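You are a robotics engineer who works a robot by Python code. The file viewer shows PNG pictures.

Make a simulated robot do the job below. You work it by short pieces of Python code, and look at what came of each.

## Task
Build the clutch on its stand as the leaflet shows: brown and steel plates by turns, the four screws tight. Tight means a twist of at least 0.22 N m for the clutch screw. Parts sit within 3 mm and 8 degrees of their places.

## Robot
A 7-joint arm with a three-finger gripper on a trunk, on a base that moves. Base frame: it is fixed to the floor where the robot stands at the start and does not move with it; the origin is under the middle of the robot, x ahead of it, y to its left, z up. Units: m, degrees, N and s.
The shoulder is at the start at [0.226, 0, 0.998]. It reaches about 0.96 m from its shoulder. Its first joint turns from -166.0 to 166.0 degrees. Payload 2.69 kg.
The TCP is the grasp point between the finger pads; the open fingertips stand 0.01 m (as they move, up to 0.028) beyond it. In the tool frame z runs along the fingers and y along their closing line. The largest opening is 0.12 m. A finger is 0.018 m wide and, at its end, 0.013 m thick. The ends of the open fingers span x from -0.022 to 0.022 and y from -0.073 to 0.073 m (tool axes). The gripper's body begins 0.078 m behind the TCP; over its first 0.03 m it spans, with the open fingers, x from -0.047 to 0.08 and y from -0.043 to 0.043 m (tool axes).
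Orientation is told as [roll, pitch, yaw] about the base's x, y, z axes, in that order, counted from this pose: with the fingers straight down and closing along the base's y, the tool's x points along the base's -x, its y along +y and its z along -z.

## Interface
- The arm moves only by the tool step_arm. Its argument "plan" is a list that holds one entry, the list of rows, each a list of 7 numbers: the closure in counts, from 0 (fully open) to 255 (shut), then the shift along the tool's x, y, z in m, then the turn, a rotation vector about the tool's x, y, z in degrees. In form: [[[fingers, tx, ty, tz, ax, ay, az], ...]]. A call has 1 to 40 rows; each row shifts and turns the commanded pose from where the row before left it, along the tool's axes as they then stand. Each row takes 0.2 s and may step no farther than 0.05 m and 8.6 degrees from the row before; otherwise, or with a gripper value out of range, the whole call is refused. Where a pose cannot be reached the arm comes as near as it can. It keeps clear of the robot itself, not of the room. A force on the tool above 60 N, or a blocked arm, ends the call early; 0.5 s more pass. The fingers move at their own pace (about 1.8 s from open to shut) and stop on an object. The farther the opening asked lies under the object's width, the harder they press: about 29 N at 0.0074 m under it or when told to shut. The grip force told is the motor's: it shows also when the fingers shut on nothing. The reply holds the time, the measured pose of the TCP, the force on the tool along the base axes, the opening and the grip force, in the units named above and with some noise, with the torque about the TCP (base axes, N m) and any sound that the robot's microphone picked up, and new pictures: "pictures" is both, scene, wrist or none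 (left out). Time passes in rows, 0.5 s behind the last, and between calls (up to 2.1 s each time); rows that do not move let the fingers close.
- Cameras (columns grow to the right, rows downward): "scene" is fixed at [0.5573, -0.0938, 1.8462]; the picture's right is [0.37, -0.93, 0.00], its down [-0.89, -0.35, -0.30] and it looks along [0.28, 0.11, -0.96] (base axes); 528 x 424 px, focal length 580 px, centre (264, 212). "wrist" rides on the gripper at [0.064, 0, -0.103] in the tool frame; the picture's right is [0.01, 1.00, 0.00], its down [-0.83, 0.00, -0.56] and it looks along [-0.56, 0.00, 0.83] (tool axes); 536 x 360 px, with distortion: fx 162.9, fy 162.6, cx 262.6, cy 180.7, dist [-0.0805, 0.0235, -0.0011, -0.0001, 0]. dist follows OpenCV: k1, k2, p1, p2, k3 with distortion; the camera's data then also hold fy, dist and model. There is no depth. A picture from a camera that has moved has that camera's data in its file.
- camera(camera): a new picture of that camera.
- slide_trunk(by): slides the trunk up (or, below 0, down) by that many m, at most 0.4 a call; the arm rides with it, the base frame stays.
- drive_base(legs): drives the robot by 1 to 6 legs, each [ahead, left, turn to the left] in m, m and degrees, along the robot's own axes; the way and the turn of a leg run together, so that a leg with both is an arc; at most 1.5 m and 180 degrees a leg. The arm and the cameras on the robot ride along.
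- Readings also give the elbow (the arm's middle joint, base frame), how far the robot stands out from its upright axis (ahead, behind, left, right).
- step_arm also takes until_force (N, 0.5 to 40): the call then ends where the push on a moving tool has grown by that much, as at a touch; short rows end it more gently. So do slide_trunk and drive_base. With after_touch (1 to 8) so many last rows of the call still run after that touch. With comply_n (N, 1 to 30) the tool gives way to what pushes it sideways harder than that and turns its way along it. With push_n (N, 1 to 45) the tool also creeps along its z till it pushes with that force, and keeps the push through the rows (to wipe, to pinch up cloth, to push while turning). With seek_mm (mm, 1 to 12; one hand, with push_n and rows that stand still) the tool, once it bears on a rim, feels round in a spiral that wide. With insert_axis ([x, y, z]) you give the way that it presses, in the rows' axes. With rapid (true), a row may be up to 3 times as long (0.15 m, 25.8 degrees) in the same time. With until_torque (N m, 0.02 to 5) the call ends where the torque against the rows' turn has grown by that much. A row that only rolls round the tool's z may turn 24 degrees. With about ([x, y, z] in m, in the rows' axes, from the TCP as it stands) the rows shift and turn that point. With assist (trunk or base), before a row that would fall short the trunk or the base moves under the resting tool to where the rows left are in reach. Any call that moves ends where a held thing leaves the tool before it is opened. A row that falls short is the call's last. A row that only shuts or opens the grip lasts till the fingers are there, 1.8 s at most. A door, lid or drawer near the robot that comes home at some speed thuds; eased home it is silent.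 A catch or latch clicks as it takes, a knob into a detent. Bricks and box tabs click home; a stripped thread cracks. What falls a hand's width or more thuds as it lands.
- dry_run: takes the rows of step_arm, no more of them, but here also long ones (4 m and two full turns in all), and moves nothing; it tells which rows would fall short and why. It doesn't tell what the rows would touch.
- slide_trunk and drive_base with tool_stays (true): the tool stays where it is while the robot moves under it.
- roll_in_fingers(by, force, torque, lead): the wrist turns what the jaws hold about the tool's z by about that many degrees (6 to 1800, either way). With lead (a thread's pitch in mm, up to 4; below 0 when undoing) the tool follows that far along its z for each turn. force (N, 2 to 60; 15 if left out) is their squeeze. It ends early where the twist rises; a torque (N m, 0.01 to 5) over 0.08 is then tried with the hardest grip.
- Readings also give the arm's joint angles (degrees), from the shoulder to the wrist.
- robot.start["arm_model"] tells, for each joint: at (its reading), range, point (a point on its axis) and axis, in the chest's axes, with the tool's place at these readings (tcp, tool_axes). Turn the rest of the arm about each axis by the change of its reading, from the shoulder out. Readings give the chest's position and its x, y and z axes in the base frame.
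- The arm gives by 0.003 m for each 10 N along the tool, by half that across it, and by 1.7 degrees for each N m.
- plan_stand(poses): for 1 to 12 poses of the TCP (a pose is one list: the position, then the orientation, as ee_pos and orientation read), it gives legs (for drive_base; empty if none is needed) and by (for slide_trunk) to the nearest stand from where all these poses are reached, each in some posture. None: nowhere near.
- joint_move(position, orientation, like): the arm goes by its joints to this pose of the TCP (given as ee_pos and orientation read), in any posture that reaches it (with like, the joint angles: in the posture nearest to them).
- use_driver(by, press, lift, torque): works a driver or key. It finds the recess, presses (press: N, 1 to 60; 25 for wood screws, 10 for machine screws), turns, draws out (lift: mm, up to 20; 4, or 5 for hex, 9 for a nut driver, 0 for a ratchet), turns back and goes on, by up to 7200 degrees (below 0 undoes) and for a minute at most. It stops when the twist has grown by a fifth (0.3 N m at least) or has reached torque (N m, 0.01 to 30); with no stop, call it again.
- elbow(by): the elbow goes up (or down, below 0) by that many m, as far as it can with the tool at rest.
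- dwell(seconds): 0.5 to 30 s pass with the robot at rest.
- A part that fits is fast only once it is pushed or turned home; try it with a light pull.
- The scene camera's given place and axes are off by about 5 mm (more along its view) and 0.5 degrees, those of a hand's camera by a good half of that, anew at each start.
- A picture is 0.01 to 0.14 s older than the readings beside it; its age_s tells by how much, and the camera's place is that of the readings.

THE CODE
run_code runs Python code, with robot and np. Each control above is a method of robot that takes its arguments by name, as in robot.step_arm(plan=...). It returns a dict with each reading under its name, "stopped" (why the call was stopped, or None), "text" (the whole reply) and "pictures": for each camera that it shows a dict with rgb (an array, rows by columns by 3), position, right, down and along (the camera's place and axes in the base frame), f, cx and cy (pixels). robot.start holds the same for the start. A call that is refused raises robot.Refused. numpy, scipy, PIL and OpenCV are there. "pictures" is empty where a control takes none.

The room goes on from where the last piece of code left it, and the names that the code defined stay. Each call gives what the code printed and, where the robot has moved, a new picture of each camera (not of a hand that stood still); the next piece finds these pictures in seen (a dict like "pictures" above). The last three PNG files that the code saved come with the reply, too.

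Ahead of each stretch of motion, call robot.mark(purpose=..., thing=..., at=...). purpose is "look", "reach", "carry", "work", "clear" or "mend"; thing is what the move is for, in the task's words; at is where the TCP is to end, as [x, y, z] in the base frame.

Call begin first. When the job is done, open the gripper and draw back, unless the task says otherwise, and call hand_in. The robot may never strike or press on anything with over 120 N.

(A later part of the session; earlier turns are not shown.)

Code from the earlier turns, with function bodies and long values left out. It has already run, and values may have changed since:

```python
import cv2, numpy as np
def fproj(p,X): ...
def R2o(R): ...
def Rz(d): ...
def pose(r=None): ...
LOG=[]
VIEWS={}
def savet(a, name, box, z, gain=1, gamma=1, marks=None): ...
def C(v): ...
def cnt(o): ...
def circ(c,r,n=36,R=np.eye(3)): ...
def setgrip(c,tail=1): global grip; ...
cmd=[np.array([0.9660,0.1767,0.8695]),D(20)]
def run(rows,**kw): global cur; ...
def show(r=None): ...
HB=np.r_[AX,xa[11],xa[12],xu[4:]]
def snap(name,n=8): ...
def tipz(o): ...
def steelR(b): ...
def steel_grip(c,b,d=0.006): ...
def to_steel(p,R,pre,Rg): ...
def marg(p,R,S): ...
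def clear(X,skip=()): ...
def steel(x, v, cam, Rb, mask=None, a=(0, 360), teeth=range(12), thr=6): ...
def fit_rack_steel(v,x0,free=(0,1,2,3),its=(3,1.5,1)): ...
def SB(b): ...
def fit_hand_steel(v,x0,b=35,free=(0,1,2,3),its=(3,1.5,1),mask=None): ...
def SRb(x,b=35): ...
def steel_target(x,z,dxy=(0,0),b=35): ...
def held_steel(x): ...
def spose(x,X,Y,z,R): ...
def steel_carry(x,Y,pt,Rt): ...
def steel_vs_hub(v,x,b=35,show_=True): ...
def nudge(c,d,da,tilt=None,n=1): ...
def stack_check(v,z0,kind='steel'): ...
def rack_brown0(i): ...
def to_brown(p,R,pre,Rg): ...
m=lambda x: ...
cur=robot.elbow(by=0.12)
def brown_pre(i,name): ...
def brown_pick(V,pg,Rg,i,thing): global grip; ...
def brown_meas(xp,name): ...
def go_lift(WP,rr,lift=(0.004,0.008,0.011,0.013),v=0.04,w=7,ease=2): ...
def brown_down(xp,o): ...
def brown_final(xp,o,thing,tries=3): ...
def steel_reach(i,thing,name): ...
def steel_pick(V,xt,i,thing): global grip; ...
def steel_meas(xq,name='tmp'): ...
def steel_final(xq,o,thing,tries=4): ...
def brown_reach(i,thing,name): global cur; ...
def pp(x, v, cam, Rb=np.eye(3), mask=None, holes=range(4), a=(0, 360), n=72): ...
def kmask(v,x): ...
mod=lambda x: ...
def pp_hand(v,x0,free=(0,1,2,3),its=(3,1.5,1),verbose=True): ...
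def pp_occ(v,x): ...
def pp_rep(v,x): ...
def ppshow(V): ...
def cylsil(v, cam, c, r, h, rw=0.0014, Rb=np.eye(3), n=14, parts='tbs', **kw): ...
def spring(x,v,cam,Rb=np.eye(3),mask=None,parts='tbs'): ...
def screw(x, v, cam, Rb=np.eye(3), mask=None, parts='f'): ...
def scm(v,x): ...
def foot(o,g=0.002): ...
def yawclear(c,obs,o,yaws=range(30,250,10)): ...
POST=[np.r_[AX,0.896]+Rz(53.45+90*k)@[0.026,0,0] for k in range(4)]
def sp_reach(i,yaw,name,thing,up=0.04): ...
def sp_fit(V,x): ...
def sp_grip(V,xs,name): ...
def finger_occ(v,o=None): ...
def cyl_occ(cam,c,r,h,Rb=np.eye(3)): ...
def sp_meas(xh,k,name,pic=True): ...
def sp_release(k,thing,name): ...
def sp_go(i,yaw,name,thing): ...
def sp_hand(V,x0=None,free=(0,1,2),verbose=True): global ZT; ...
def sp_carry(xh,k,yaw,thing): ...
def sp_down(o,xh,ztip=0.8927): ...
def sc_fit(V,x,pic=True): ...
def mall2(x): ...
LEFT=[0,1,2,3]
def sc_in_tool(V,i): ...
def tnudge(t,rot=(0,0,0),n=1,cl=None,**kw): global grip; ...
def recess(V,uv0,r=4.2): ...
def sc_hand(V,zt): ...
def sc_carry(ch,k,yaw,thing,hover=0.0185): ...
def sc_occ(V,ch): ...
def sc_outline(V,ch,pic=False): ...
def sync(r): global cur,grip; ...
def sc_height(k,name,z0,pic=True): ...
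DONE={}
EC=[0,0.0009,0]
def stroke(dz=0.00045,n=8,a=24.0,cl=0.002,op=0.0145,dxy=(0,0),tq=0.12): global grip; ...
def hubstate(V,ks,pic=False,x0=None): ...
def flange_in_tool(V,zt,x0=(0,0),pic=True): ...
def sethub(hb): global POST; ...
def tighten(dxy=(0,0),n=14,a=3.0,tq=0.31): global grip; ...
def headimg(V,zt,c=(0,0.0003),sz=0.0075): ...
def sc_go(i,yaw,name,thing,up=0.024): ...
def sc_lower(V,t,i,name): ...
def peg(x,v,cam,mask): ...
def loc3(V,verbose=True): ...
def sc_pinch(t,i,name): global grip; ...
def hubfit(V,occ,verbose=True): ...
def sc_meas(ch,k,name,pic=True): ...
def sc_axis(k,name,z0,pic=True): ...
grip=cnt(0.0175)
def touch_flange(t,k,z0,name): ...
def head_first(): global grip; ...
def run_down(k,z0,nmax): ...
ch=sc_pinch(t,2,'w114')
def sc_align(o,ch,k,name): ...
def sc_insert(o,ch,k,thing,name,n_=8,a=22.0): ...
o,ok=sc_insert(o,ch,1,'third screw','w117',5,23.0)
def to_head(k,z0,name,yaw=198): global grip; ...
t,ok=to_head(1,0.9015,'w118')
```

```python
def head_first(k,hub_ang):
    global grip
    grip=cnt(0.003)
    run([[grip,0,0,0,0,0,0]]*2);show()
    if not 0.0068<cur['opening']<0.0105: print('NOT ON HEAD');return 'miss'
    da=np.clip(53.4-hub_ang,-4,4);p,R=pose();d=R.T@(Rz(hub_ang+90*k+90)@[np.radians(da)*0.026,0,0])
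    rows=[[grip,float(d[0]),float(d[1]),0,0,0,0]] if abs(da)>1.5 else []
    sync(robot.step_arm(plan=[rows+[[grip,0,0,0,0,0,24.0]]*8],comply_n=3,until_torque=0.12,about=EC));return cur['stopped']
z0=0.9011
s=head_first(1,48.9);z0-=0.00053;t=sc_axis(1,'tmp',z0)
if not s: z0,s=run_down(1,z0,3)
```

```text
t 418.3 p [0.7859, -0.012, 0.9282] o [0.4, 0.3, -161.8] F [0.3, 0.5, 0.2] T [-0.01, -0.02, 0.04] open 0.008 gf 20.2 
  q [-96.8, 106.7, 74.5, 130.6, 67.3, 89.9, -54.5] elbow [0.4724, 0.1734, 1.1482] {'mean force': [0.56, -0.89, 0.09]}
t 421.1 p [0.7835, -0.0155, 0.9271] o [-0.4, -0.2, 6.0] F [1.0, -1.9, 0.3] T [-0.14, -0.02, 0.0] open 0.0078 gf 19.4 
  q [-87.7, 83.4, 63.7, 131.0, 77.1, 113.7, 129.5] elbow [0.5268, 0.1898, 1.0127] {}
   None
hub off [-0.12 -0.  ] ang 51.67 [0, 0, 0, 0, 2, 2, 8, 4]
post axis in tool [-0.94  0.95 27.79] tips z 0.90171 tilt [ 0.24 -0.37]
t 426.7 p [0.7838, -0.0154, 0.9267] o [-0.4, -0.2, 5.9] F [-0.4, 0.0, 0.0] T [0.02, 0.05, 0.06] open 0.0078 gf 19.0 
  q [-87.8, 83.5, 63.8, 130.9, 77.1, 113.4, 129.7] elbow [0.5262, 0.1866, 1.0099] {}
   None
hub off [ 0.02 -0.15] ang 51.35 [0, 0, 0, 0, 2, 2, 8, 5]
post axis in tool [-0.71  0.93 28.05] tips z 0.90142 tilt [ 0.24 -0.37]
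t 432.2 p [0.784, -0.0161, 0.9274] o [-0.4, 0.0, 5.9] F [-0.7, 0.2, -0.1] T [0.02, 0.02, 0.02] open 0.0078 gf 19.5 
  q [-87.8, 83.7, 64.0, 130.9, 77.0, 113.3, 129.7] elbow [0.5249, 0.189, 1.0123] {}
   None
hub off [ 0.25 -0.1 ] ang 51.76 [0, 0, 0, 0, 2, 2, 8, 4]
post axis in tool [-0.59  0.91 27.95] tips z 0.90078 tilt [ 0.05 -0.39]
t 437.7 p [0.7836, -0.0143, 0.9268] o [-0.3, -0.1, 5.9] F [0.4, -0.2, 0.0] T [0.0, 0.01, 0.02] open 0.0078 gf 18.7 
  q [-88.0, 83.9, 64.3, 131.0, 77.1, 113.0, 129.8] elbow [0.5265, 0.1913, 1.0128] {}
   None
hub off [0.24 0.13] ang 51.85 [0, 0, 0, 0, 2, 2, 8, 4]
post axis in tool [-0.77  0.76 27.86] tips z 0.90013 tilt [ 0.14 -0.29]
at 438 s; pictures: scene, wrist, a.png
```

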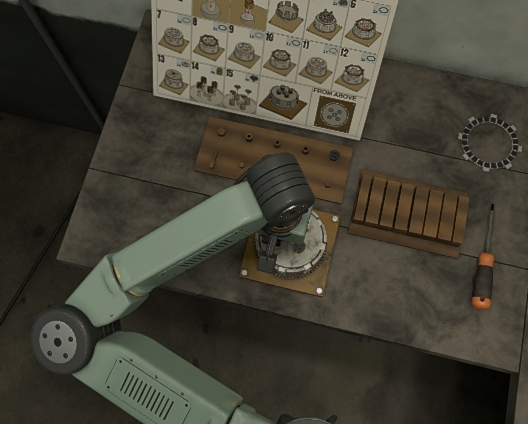

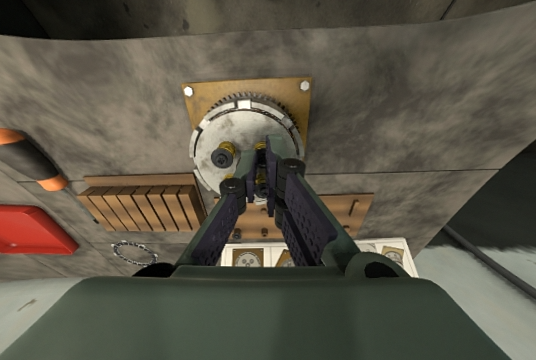

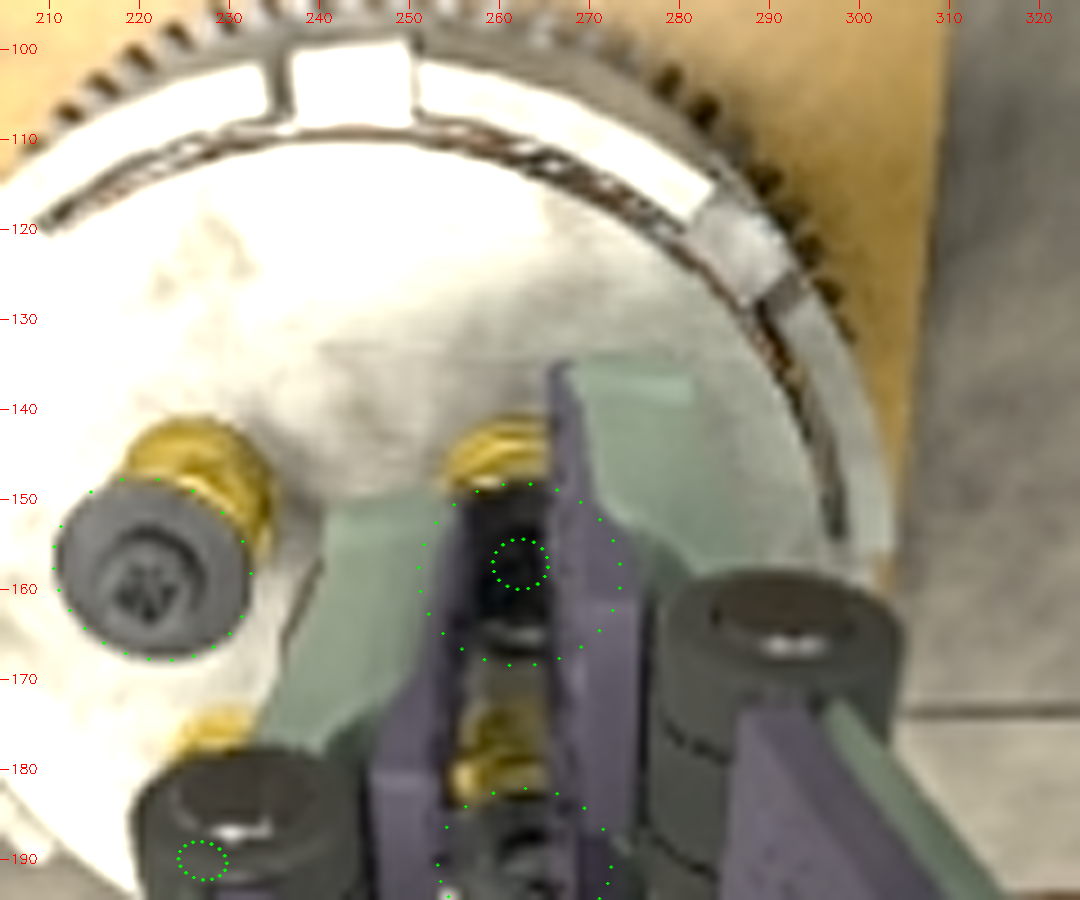

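```python
z0,s=run_down(1,z0,3)
```

```text
t 443.1 p [0.7845, -0.0146, 0.9267] o [-0.5, 0.2, 5.9] F [0.4, -0.4, -0.1] T [0.03, 0.03, 0.03] open 0.0078 gf 19.1 
  q [-88.0, 83.9, 64.4, 130.8, 77.0, 112.8, 129.9] elbow [0.5222, 0.1881, 1.0122] {}
   None
hub off [0.05 0.16] ang 51.85 [0, 0, 0, 0, 2, 2, 8, 4]
post axis in tool [-0.24  0.91 27.86] tips z 0.89958 tilt [-0.14 -0.52]
t 448.7 p [0.7845, -0.0146, 0.9262] o [-0.4, -0.1, 5.8] F [0.7, -0.8, -0.7] T [0.02, 0.01, 0.02] open 0.0074 gf 21.0 
  q [-88.1, 84.0, 64.6, 131.0, 77.1, 112.7, 130.0] elbow [0.5222, 0.1881, 1.0122] {}
   None
hub off [-0.14  0.09] ang 51.75 [0, 0, 0, 0, 2, 0, 8, 3]
post axis in tool [-0.29  0.83 27.93] tips z 0.89915 tilt [ 0.14 -0.39]
t 454.2 p [0.7853, -0.016, 0.9253] o [-0.3, 0.0, 6.2] F [0.2, -0.2, 0.3] T [-0.01, 0.0, 0.01] open 0.0074 gf 20.8 
  q [-88.1, 84.2, 64.7, 130.9, 77.1, 112.5, 129.8] elbow [0.5252, 0.1882, 1.0143] {}
   None
hub off [-0.06 -0.02] ang 51.74 [0, 0, 0, 0, 2, 1, 8, 4]
post axis in tool [-0.27  0.95 28.05] tips z 0.89872 tilt [ 0.03 -0.29]
at 454 s; pictures: scene, wrist, a.png
```

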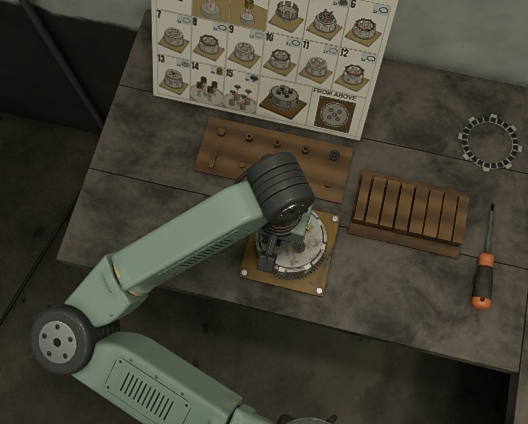

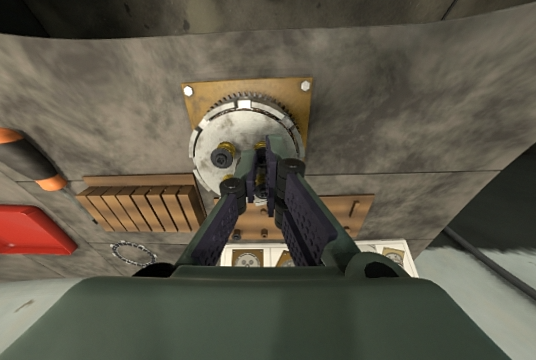

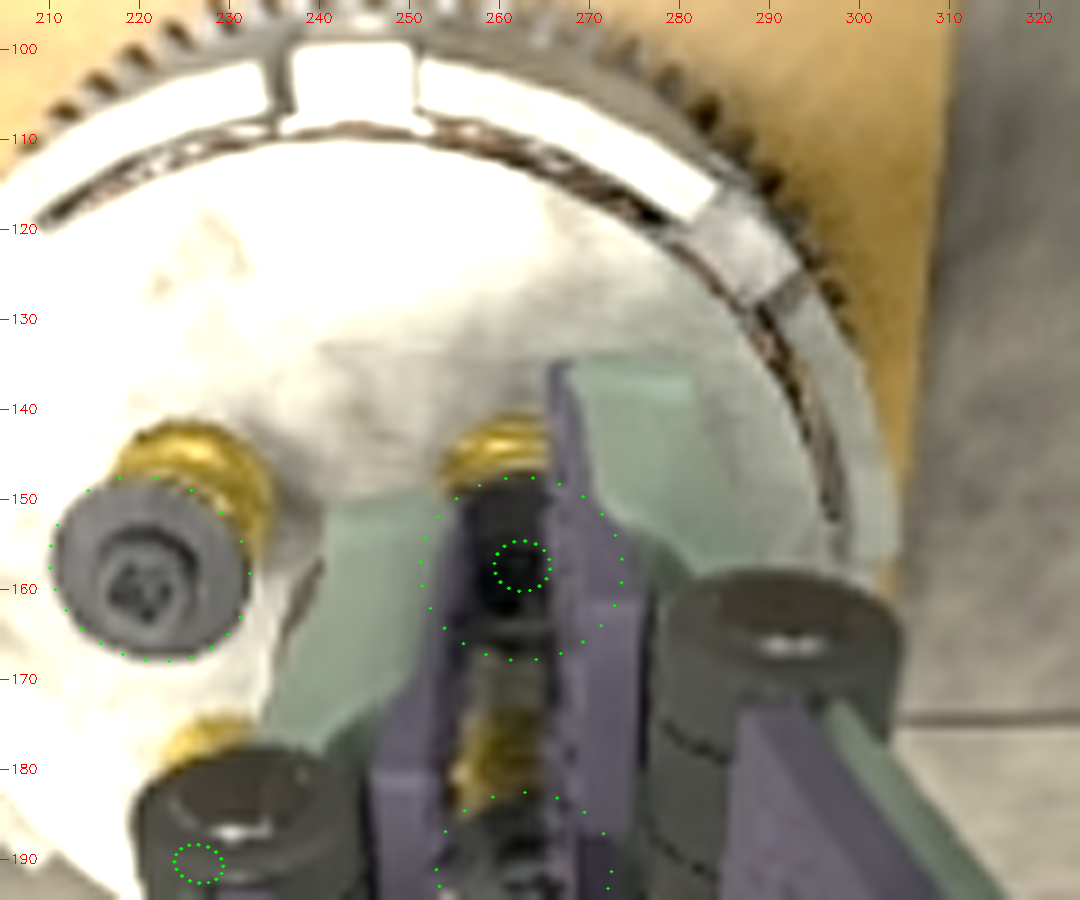

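```python
DONE[1]=0.8977
HB[3]=0.0517;sethub(HB.copy())
robot.mark(purpose='clear',thing='third screw',at=[float(pose()[0][0]),float(pose()[0][1]),0.95])
setgrip(cnt(0.014),1)
V,t=sc_go(3,150,'w119','fourth screw')
```

```text
t 454.8 p [0.7853, -0.016, 0.9255] o [-0.3, 0.0, 6.2] F [0.6, -0.3, 1.3] T [-0.02, -0.02, 0.02] open 0.0135 gf 0.0 
  q [-88.1, 84.2, 64.7, 130.9, 77.0, 112.5, 129.8] elbow [0.5252, 0.1882, 1.0143] {'mean force': [-0.29, -0.46, 0.47]}
{('hand', 'posts'): (7, 0.0), ('hand', 'bench'): (30, 0.97)}
q end [-62.  96.  87.  95.  83.  92.  -4.] min margin 2 elbow z min 0.985
t 459.4 p [0.9958, -0.0433, 0.8573] o [0.1, -0.1, 150.0] F [0.2, -1.3, -1.3] T [-0.02, 0.0, -0.01] open 0.0276 gf 0.0 
  q [-61.6, 106.6, 96.8, 96.2, 74.0, 81.8, -2.5] elbow [0.6757, 0.1209, 1.1339] {}
  err mm [-3.2  1.1 -1.6] cmd-meas [ 2.2 -0.8  1. ]
loc3 mm [-0.82 -0.25 -0.55] 46
screw in tool [ 3.92 -1.32 33.14] tilt [-0.14 -0.04]
at 459 s; pictures: scene, wrist, a.png
```

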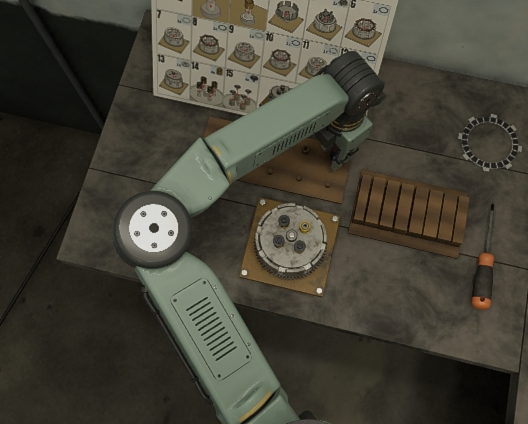

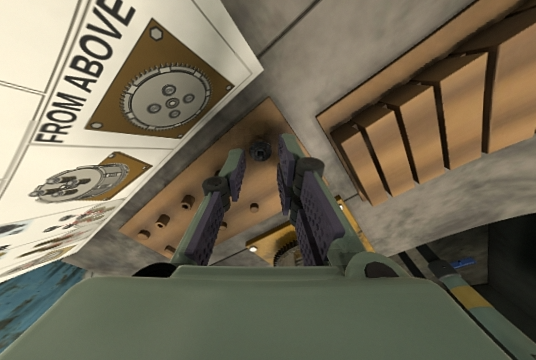

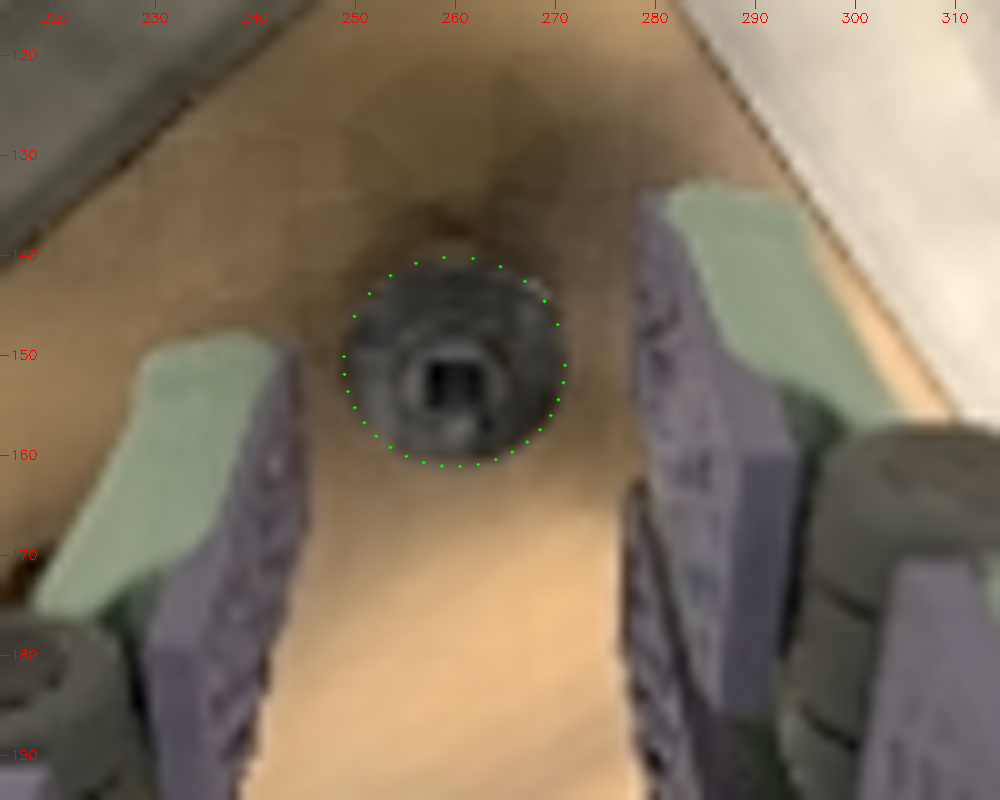

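```python
V,t=sc_lower(V,t,3,'w120')
```

```text
t 460.4 p [0.9999, -0.0428, 0.8491] o [0.1, 0.0, 149.9] F [-0.1, 0.4, -0.2] T [-0.01, -0.01, 0.03] open 0.0276 gf 0.1 
  q [-61.2, 105.9, 97.5, 95.7, 74.7, 81.2, -2.2] elbow [0.6788, 0.1196, 1.1272] {}
loc3 mm [-0.92 -0.03  0.4 ] 47
screw in tool [ 0.76  1.31 25.9 ] tilt [-0.05 -0.09]
t 461.0 p [0.9989, -0.0447, 0.8476] o [0.1, 0.0, 149.9] F [0.7, -0.3, -0.1] T [-0.03, 0.01, -0.01] open 0.0276 gf 0.1 
  q [-61.0, 105.8, 97.6, 95.8, 74.8, 81.1, -2.5] elbow [0.68, 0.1167, 1.1318] {}
loc3 mm [-0.02  0.05  0.58] 46
screw in tool [-0.07 -0.31 24.58] tilt [-0.05 -0.09]
at 461 s; pictures: scene, wrist, a.png
```

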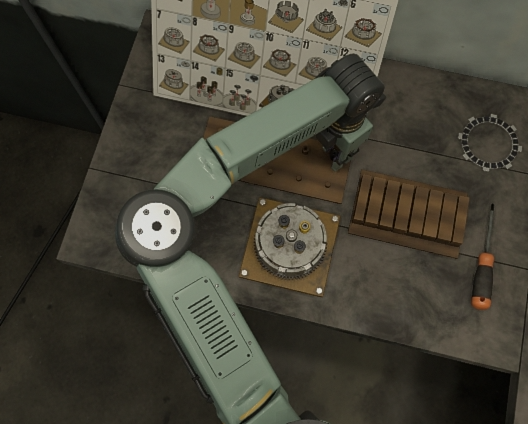

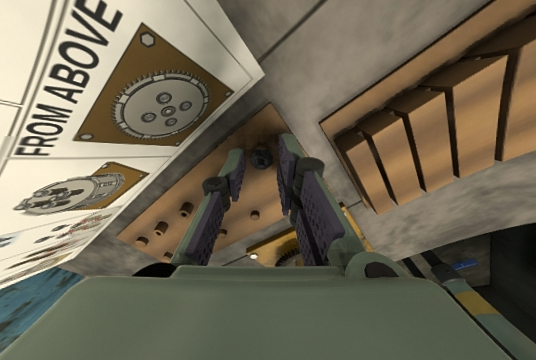

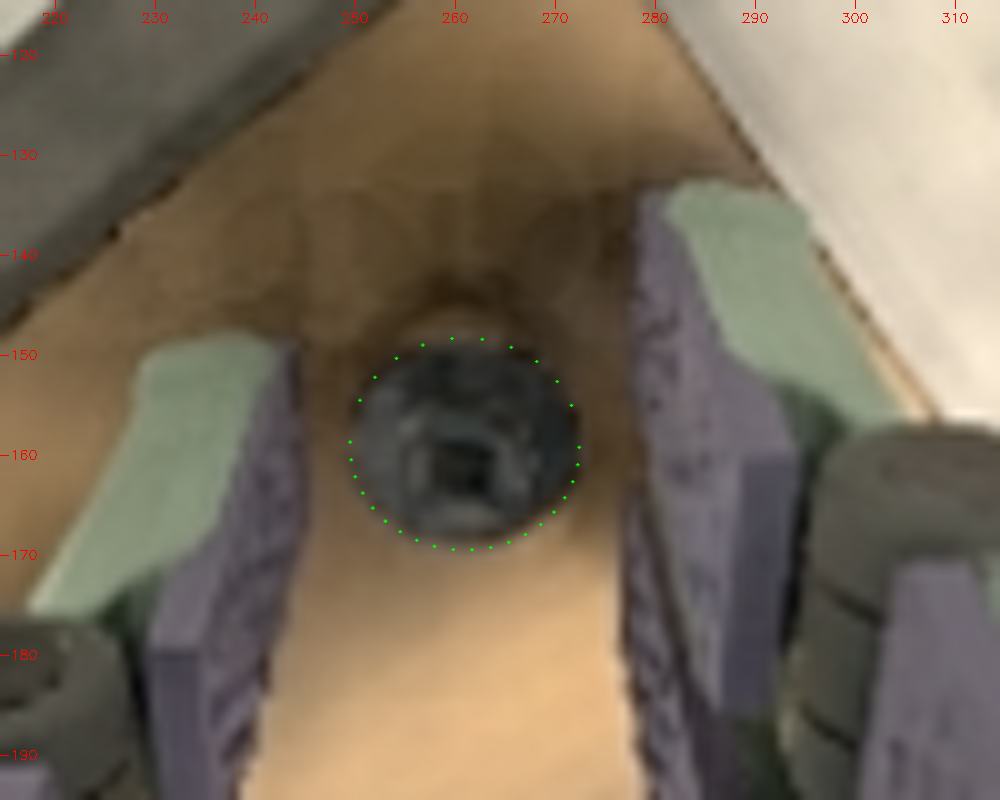

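```python
def sc_pinch(t,i,name):
    global grip
    grip=cnt(0.014);e=t-[0,0.0004,0.0239]
    run([[cnt(0.024),0,float(e[1])*0.7,float(max(e[2],0)),0,0,0]]+[[grip,0,0,0,0,0,0]]*2);show()
    V=snap(name,16);loc3(V);t=sc_in_tool(V,i);x=sc_outline(V,np.array([0,0.0003,t[2]]),True)
    assert 0.018<cur['opening']<0.0205
    LEFT.remove(i);return np.array([np.clip(x[0]-0.00015,-0.0008,0.0008),0.0002,t[2]])
ch=sc_pinch(t,3,'w121');print(ch)
sc_carry(ch,3,226,'fourth screw');o=sc_meas(ch,3,'w122')
```

```text
t 461.9 p [0.9992, -0.0449, 0.8473] o [0.1, 0.0, 149.9] F [0.0, 0.3, 0.1] T [0.01, 0.01, 0.0] open 0.0185 gf 13.7 
  q [-61.2, 105.7, 97.7, 95.8, 74.9, 81.0, -2.4] elbow [0.68, 0.1167, 1.1318] {'mean force': [0.06, 0.21, 1.0]}
loc3 mm [0.14 0.12 0.26] 31
screw in tool [-0.53 -0.19 23.96] tilt [-0.05 -0.09]
outline [-0.76  0.12 23.96  9.39] [5, 10]
[-0.0008  0.0002  0.024 ]
{('held', 'bench'): (18, 0.0), ('hand', 'posts'): (9, 0.96), ('held', 'posts'): (0, 0.96), ('held', 'basket'): (26, 0.96)}
q end [-90. 124.  83. 125.  58.  77. -80.] min margin 0 elbow z min 1.097
t 465.7 p [0.8294, -0.047, 0.9383] o [0.4, 0.1, -133.9] F [0.6, -0.8, -0.3] T [0.0, 0.02, 0.04] open 0.0185 gf 13.5 
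  q [-86.5, 108.7, 76.0, 125.5, 66.9, 89.7, -87.3] elbow [0.5352, 0.1658, 1.1597] {}
outline [-0.31  0.29 23.96  9.9 ] [7, 10]
hub off [-0.15  0.32] ang 52.49 [0, 0, 7, 7, 0, 0, 14, 6]
tip(12) vs post [ 2.67 -1.67  5.27] axis deg [ 0.35 -0.2 ]
at 466 s; pictures: scene, wrist, b.png, a.png
```

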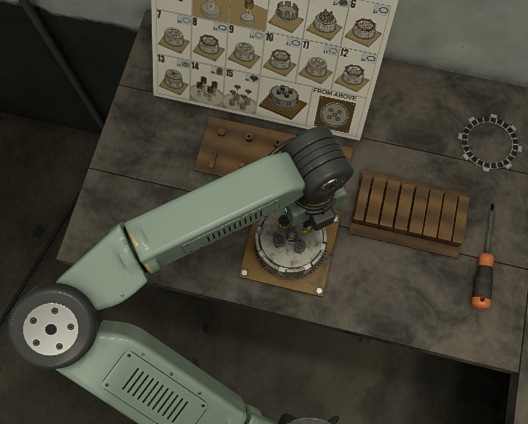

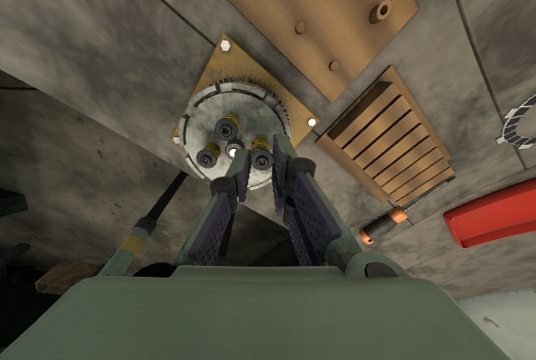

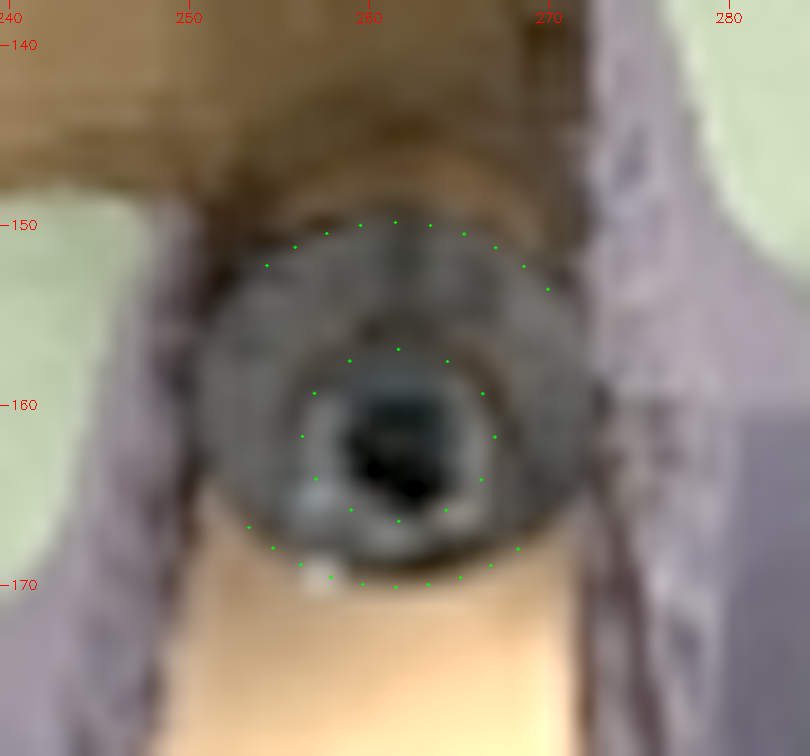

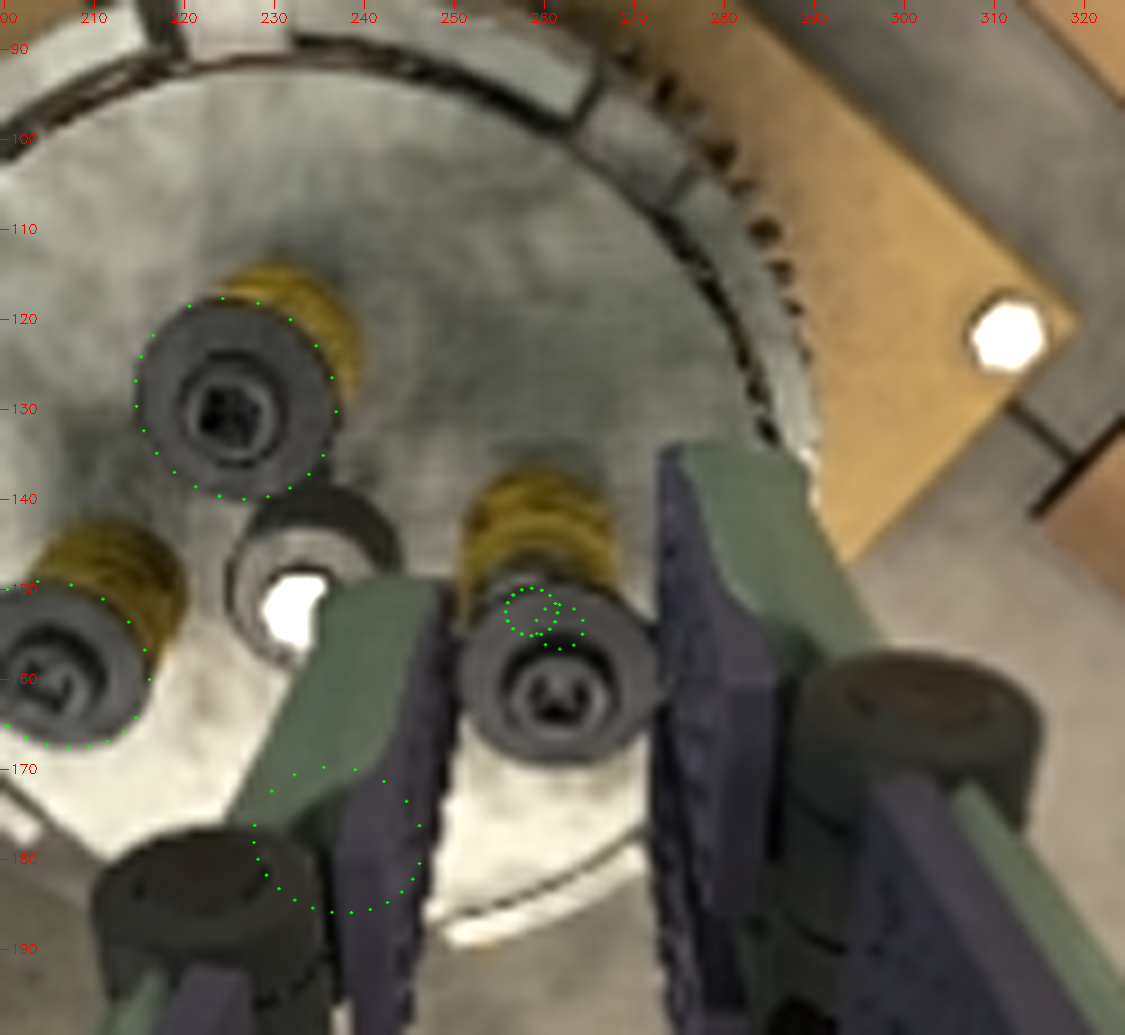

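```python
ch[0]=-0.0005
o=sc_meas(ch,3,'w122',False);o=sc_align(o,ch,3,'w123')
V=VIEWS['w123'];savet(V['f32'],'b.png',(240,130,285,175),18,2.2,0.7,marks=[fproj(C(V),circ(POST[3],0.005,24))])
```

```text
outline [-0.29  0.28 23.96  9.91] [8, 10]
hub off [-0.14  0.33] ang 52.5 [0, 0, 7, 7, 0, 0, 14, 6]
tip(12) vs post [ 2.86 -1.46  5.26] axis deg [ 0.35 -0.2 ]
t 466.3 p [0.8269, -0.0442, 0.9353] o [0.4, 0.2, -133.9] F [0.3, -0.2, -0.2] T [-0.04, 0.0, -0.01] open 0.0185 gf 14.0 
  q [-87.1, 108.5, 76.3, 126.1, 67.3, 89.4, -87.1] elbow [0.5314, 0.1688, 1.1601] {}
outline [-0.77  0.19 23.96  9.46] [9, 10]
hub off [-0.36  0.22] ang 52.2 [0, 0, 8, 6, 0, 0, 10, 5]
tip(12) vs post [0.61 0.84 2.01] axis deg [ 0.42 -0.14]
t 466.6 p [0.827, -0.0444, 0.9353] o [0.4, 0.1, -134.0] F [0.1, -0.3, -0.3] T [0.02, 0.03, 0.02] open 0.0185 gf 13.7 
  q [-87.1, 108.5, 76.3, 126.1, 67.2, 89.5, -87.1] elbow [0.5314, 0.1688, 1.1601] {}
outline [-0.78  0.16 23.96  9.45] [9, 10]
hub off [-0.28  0.34] ang 52.12 [0, 0, 10, 7, 0, 0, 10, 6]
tip(12) vs post [0.61 0.65 2.11] axis deg [ 0.35 -0.21]
t 467.0 p [0.8241, -0.0457, 0.9358] o [0.4, 0.2, -134.0] F [-0.7, -0.7, 0.1] T [-0.01, -0.01, -0.01] open 0.0185 gf 13.8 
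  q [-87.2, 108.5, 76.2, 126.2, 67.2, 89.4, -87.2] elbow [0.5318, 0.1691, 1.1597] {}
outline [-0.82  0.1  23.96  9.47] [8, 10]
hub off [-0.36  0.21] ang 52.31 [0, 0, 10, 7, 0, 0, 10, 7]
tip(12) vs post [-0.41  0.15  2.18] axis deg [ 0.43 -0.13]
at 467 s; pictures: scene, wrist, a.png, b.png
```

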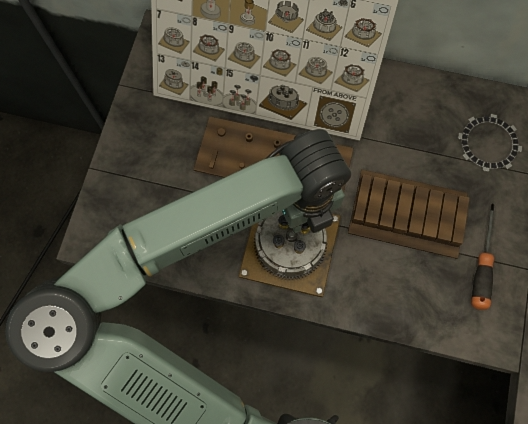

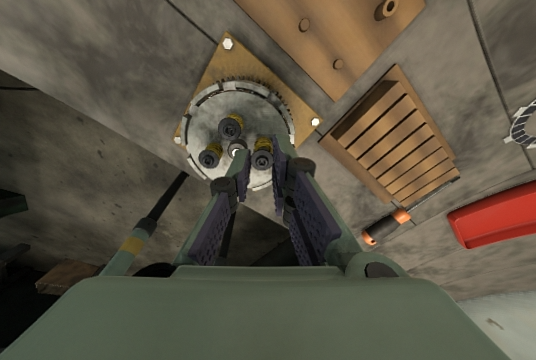

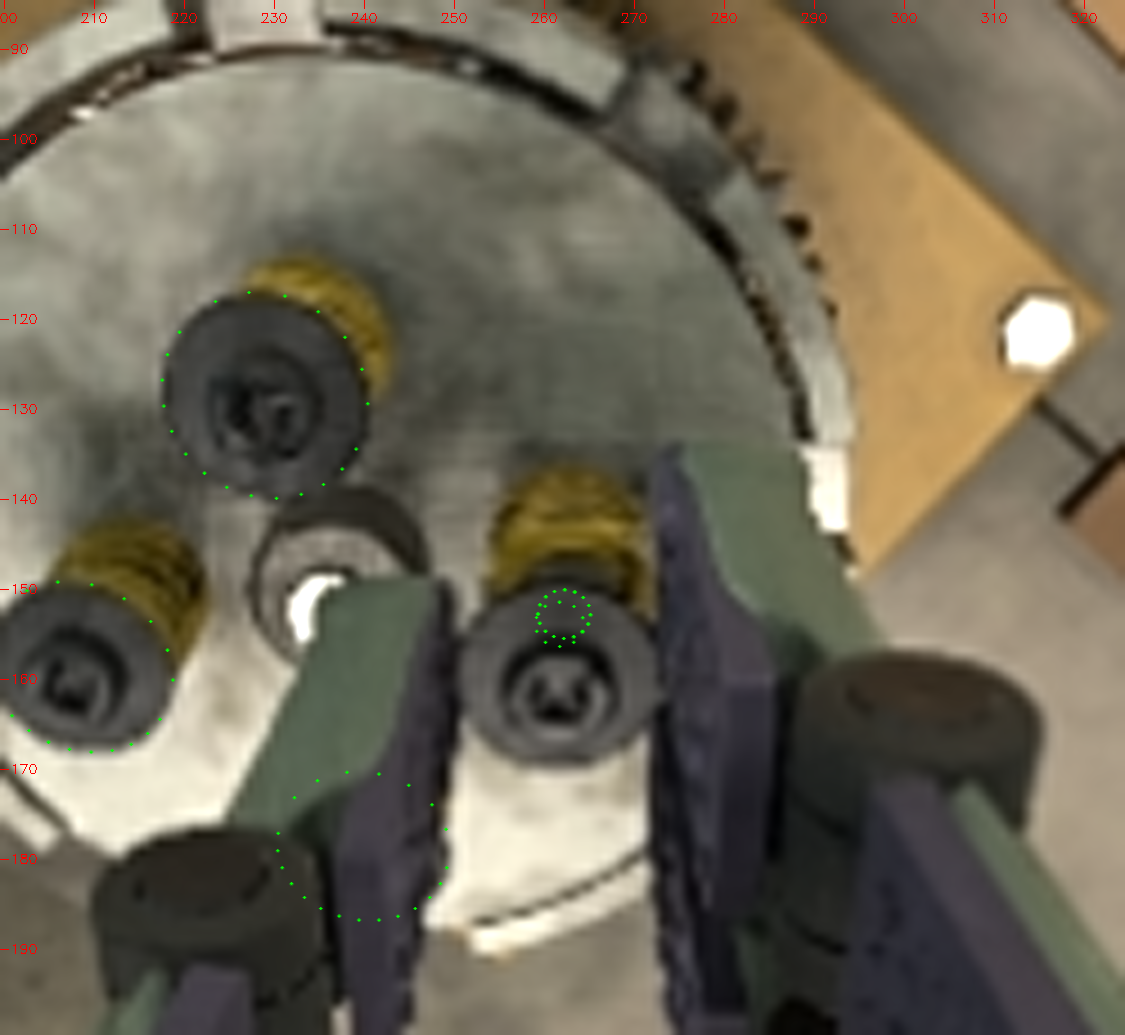

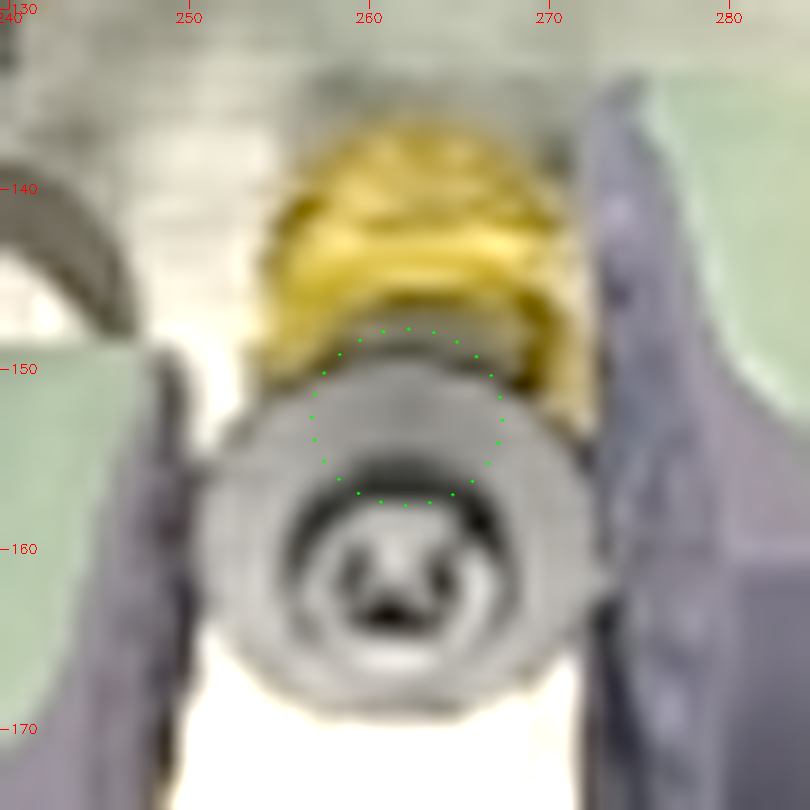

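```python
o['d'][:2]=(-0.95,0.8)
o,ok=sc_insert(o,ch,3,'fourth screw','w124',3,22.0);print(ok)
```

```text
STOPPED stopped in row 9: the force on the tool changed by as much as was asked; the commanded pose now lies on the row's line, as far along as the tool got
t 469.2 p [0.8243, -0.0464, 0.925] o [0.4, 0.1, -134.0] F [1.1, 0.0, 0.1] T [0.01, 0.0, -0.01] open 0.0185 gf 13.8 
  q [-86.9, 108.0, 77.5, 126.9, 68.4, 88.5, -87.6] elbow [0.5317, 0.169, 1.1543] {}
outline [-0.82  0.12 23.96  9.5 ] [10, 10]
hub off [-0.11  0.2 ] ang 52.34 [0, 0, 9, 7, 0, 0, 9, 6]
tip(12) vs post [-0.1  -0.7  -8.12] axis deg [ 0.37 -0.2 ]
t 470.3 p [0.8248, -0.0463, 0.9248] o [0.3, 0.3, 159.7] F [0.2, 0.0, 2.5] T [0.03, 0.0, 0.01] open 0.0185 gf 13.2 
  q [-84.7, 99.5, 73.8, 126.7, 72.5, 96.6, -24.1] elbow [0.5464, 0.1817, 1.1066] {}
   None
outline [-0.62  0.41 23.96  9.71] [10, 8]
hub off [-0.23 -0.23] ang 51.17 [0, 0, 0, 0, 2, 0, 5, 3]
tip(12) vs post [ 0.37  0.44 -8.62] axis deg [ 0.18 -0.38]
True
at 470 s; pictures: scene, wrist, a.png
```

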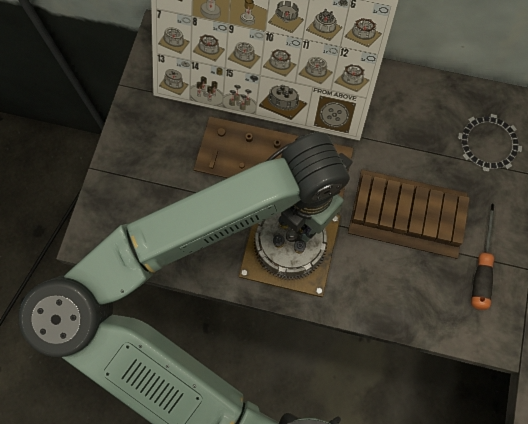

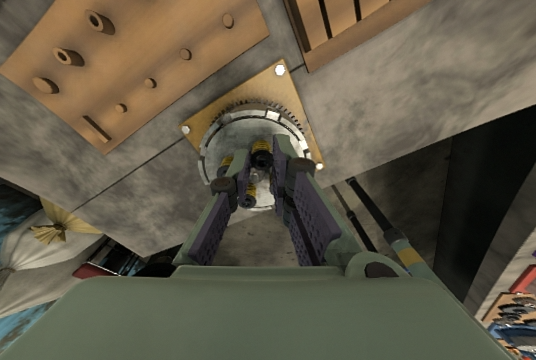

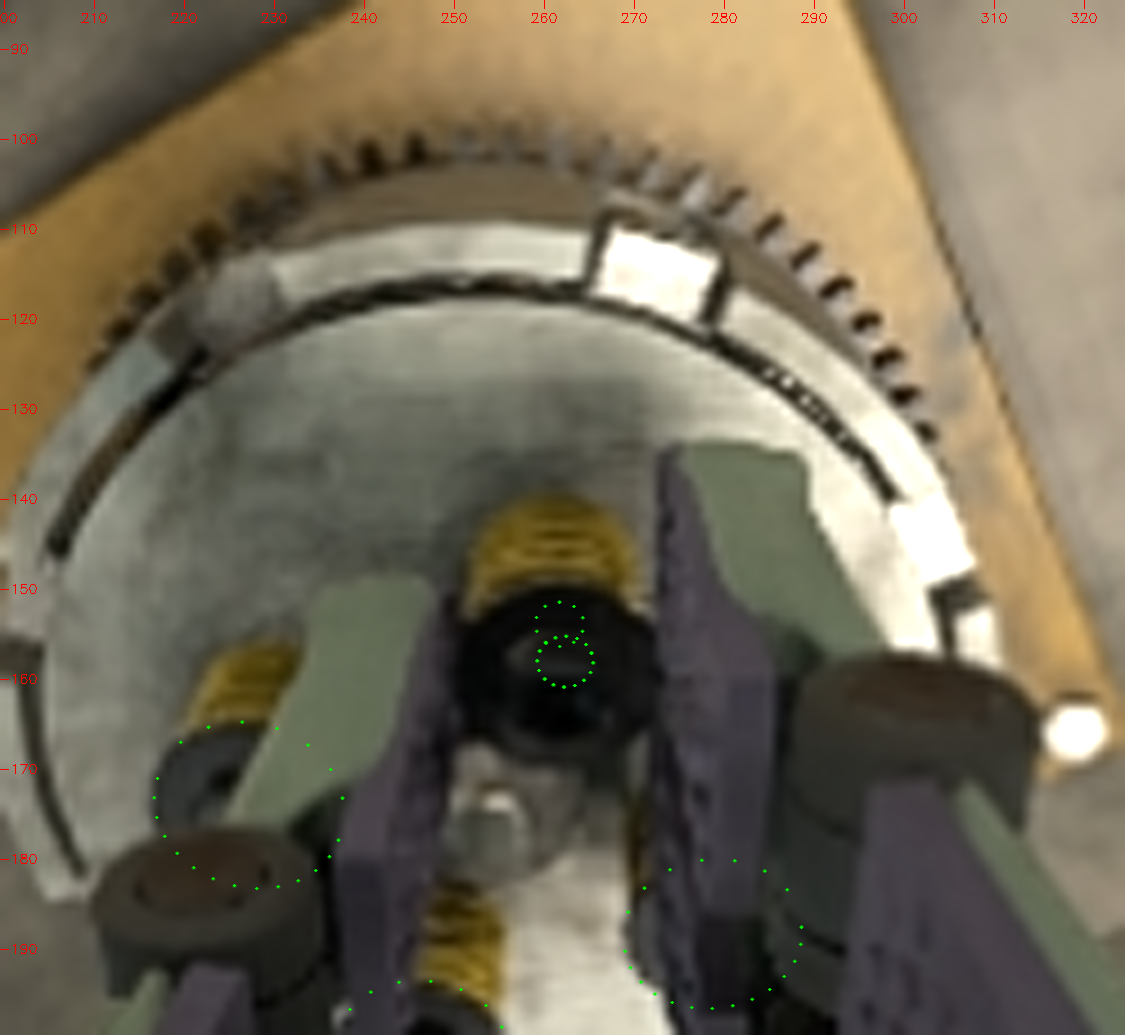

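```python
def to_head(k,z0,name,yaw=198,rise=0.0055):
    global grip
    a=(yaw-R2o(pose()[1])[2])%360;n=int(np.ceil(a/24))
    g1=cnt(0.0225);grip=cnt(0.016)
    rows=[[g1,0,0,0,0,0,0],[g1,0,-0.0006,-rise,0,0,0],[g1,0,0,0,0,0,0]]+[[g1,0,0,0,0,0,-a/n]]*n
    sync(robot.step_arm(plan=[rows],about=EC))
    t=sc_axis(k,name,z0);f=flange_in_tool(VIEWS[name],t[2],t[:2],False)
    if t[2]<0.0283: print('LOW');return t,False
    n=int(np.ceil((t[2]-0.0275+0.0022)/0.0008));m_=(t+f)/2
    run([[grip,float(m_[0])*0.85,float(m_[1]-0.0009)*0.85,0,0,0,0],[grip,0,0,0,0,0,0]]+[[grip,0,0,0.0008,0,0,0]]*n+[[grip,0,0,0,0,0,0]],until_force=2);show();ok=bool(cur['stopped'])
    return sc_axis(k,name+'b',z0),ok
t,ok=to_head(3,0.9013,'w125',198,0.0068);print(ok)
```

```text
t 472.0 p [0.8266, -0.0467, 0.9296] o [0.1, 0.3, -161.8] F [-0.3, 0.5, -0.2] T [-0.04, 0.02, 0.02] open 0.0221 gf 0.2 
  q [-86.1, 105.3, 75.6, 126.6, 69.4, 91.7, -61.1] elbow [0.5377, 0.1739, 1.1384] {}
   None
hub off [ 0.05 -0.13] ang 52.16 [0, 0, 7, 5, 9, 2, 0, 0]
post axis in tool [ 0.23 -0.8  28.3 ] tips z 0.90166 tilt [ 0.3  -0.01]
flange in tool [ 0.25 -0.27 28.3 ] [6, 6]
LOW
False
at 472 s; pictures: scene, wrist, a.png
```

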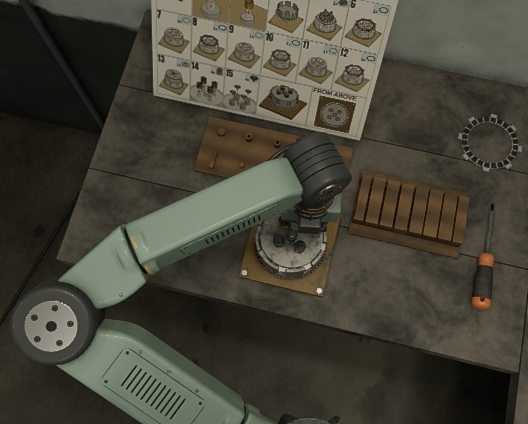

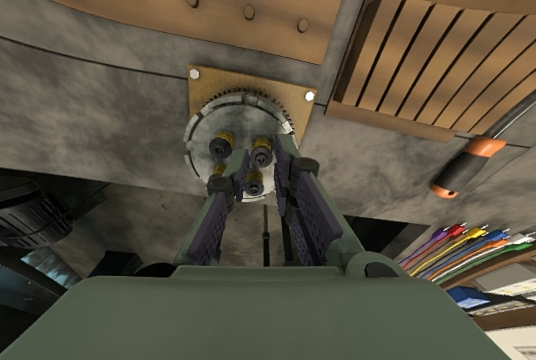

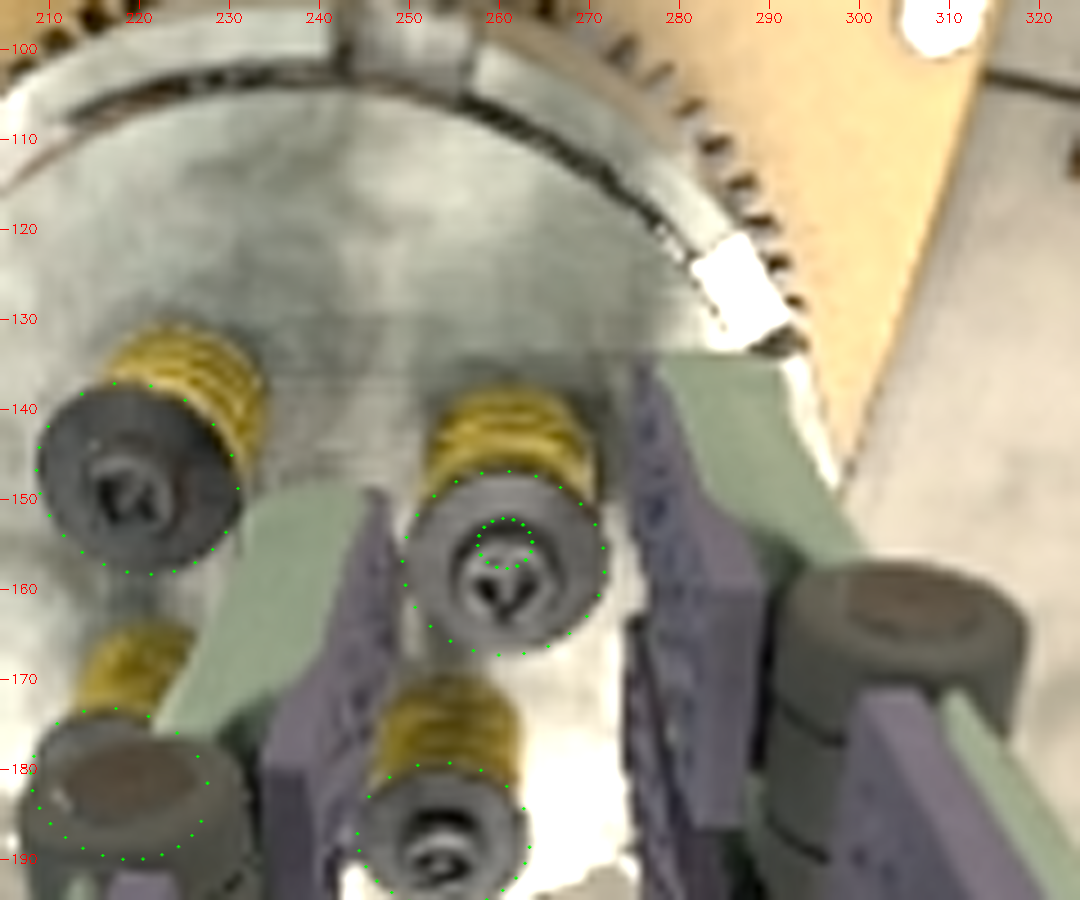

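```python
grip=cnt(0.016)
run([[cnt(0.0225),0.0001,-0.0011,-0.0004,0,0,0],[grip,0,0,0,0,0,0]]);show()
assert cur['opening']<0.0175
run([[grip,0,0,0.0008,0,0,0]]*5+[[grip,0,0,0,0,0,0]],until_force=2);show()
t=sc_axis(3,'w126',0.9013)
```

```text
t 472.7 p [0.8249, -0.0449, 0.9305] o [0.3, 0.3, -161.9] F [-0.5, -0.7, -0.4] T [-0.01, -0.01, -0.01] open 0.016 gf 0.1 
  q [-86.4, 105.2, 75.5, 126.6, 69.3, 91.9, -60.7] elbow [0.5369, 0.1745, 1.1388] {}
STOPPED stopped in row 5: the force on the tool changed by as much as was asked; the commanded pose now lies on the row's line, as far along as the tool got
t 474.2 p [0.8246, -0.0448, 0.9293] o [0.3, 0.3, -161.9] F [-0.2, -0.1, 0.5] T [0.0, -0.01, -0.01] open 0.016 gf 0.0 
  q [-86.4, 105.2, 75.7, 126.6, 69.5, 91.7, -60.7] elbow [0.5342, 0.1727, 1.1391] {}
hub off [0.09 0.12] ang 52.3 [0, 0, 9, 6, 8, 2, 0, 0]
post axis in tool [ 0.26  1.15 27.81] tips z 0.9016 tilt [ 0.38 -0.2 ]
at 474 s; pictures: scene, wrist, a.png
```

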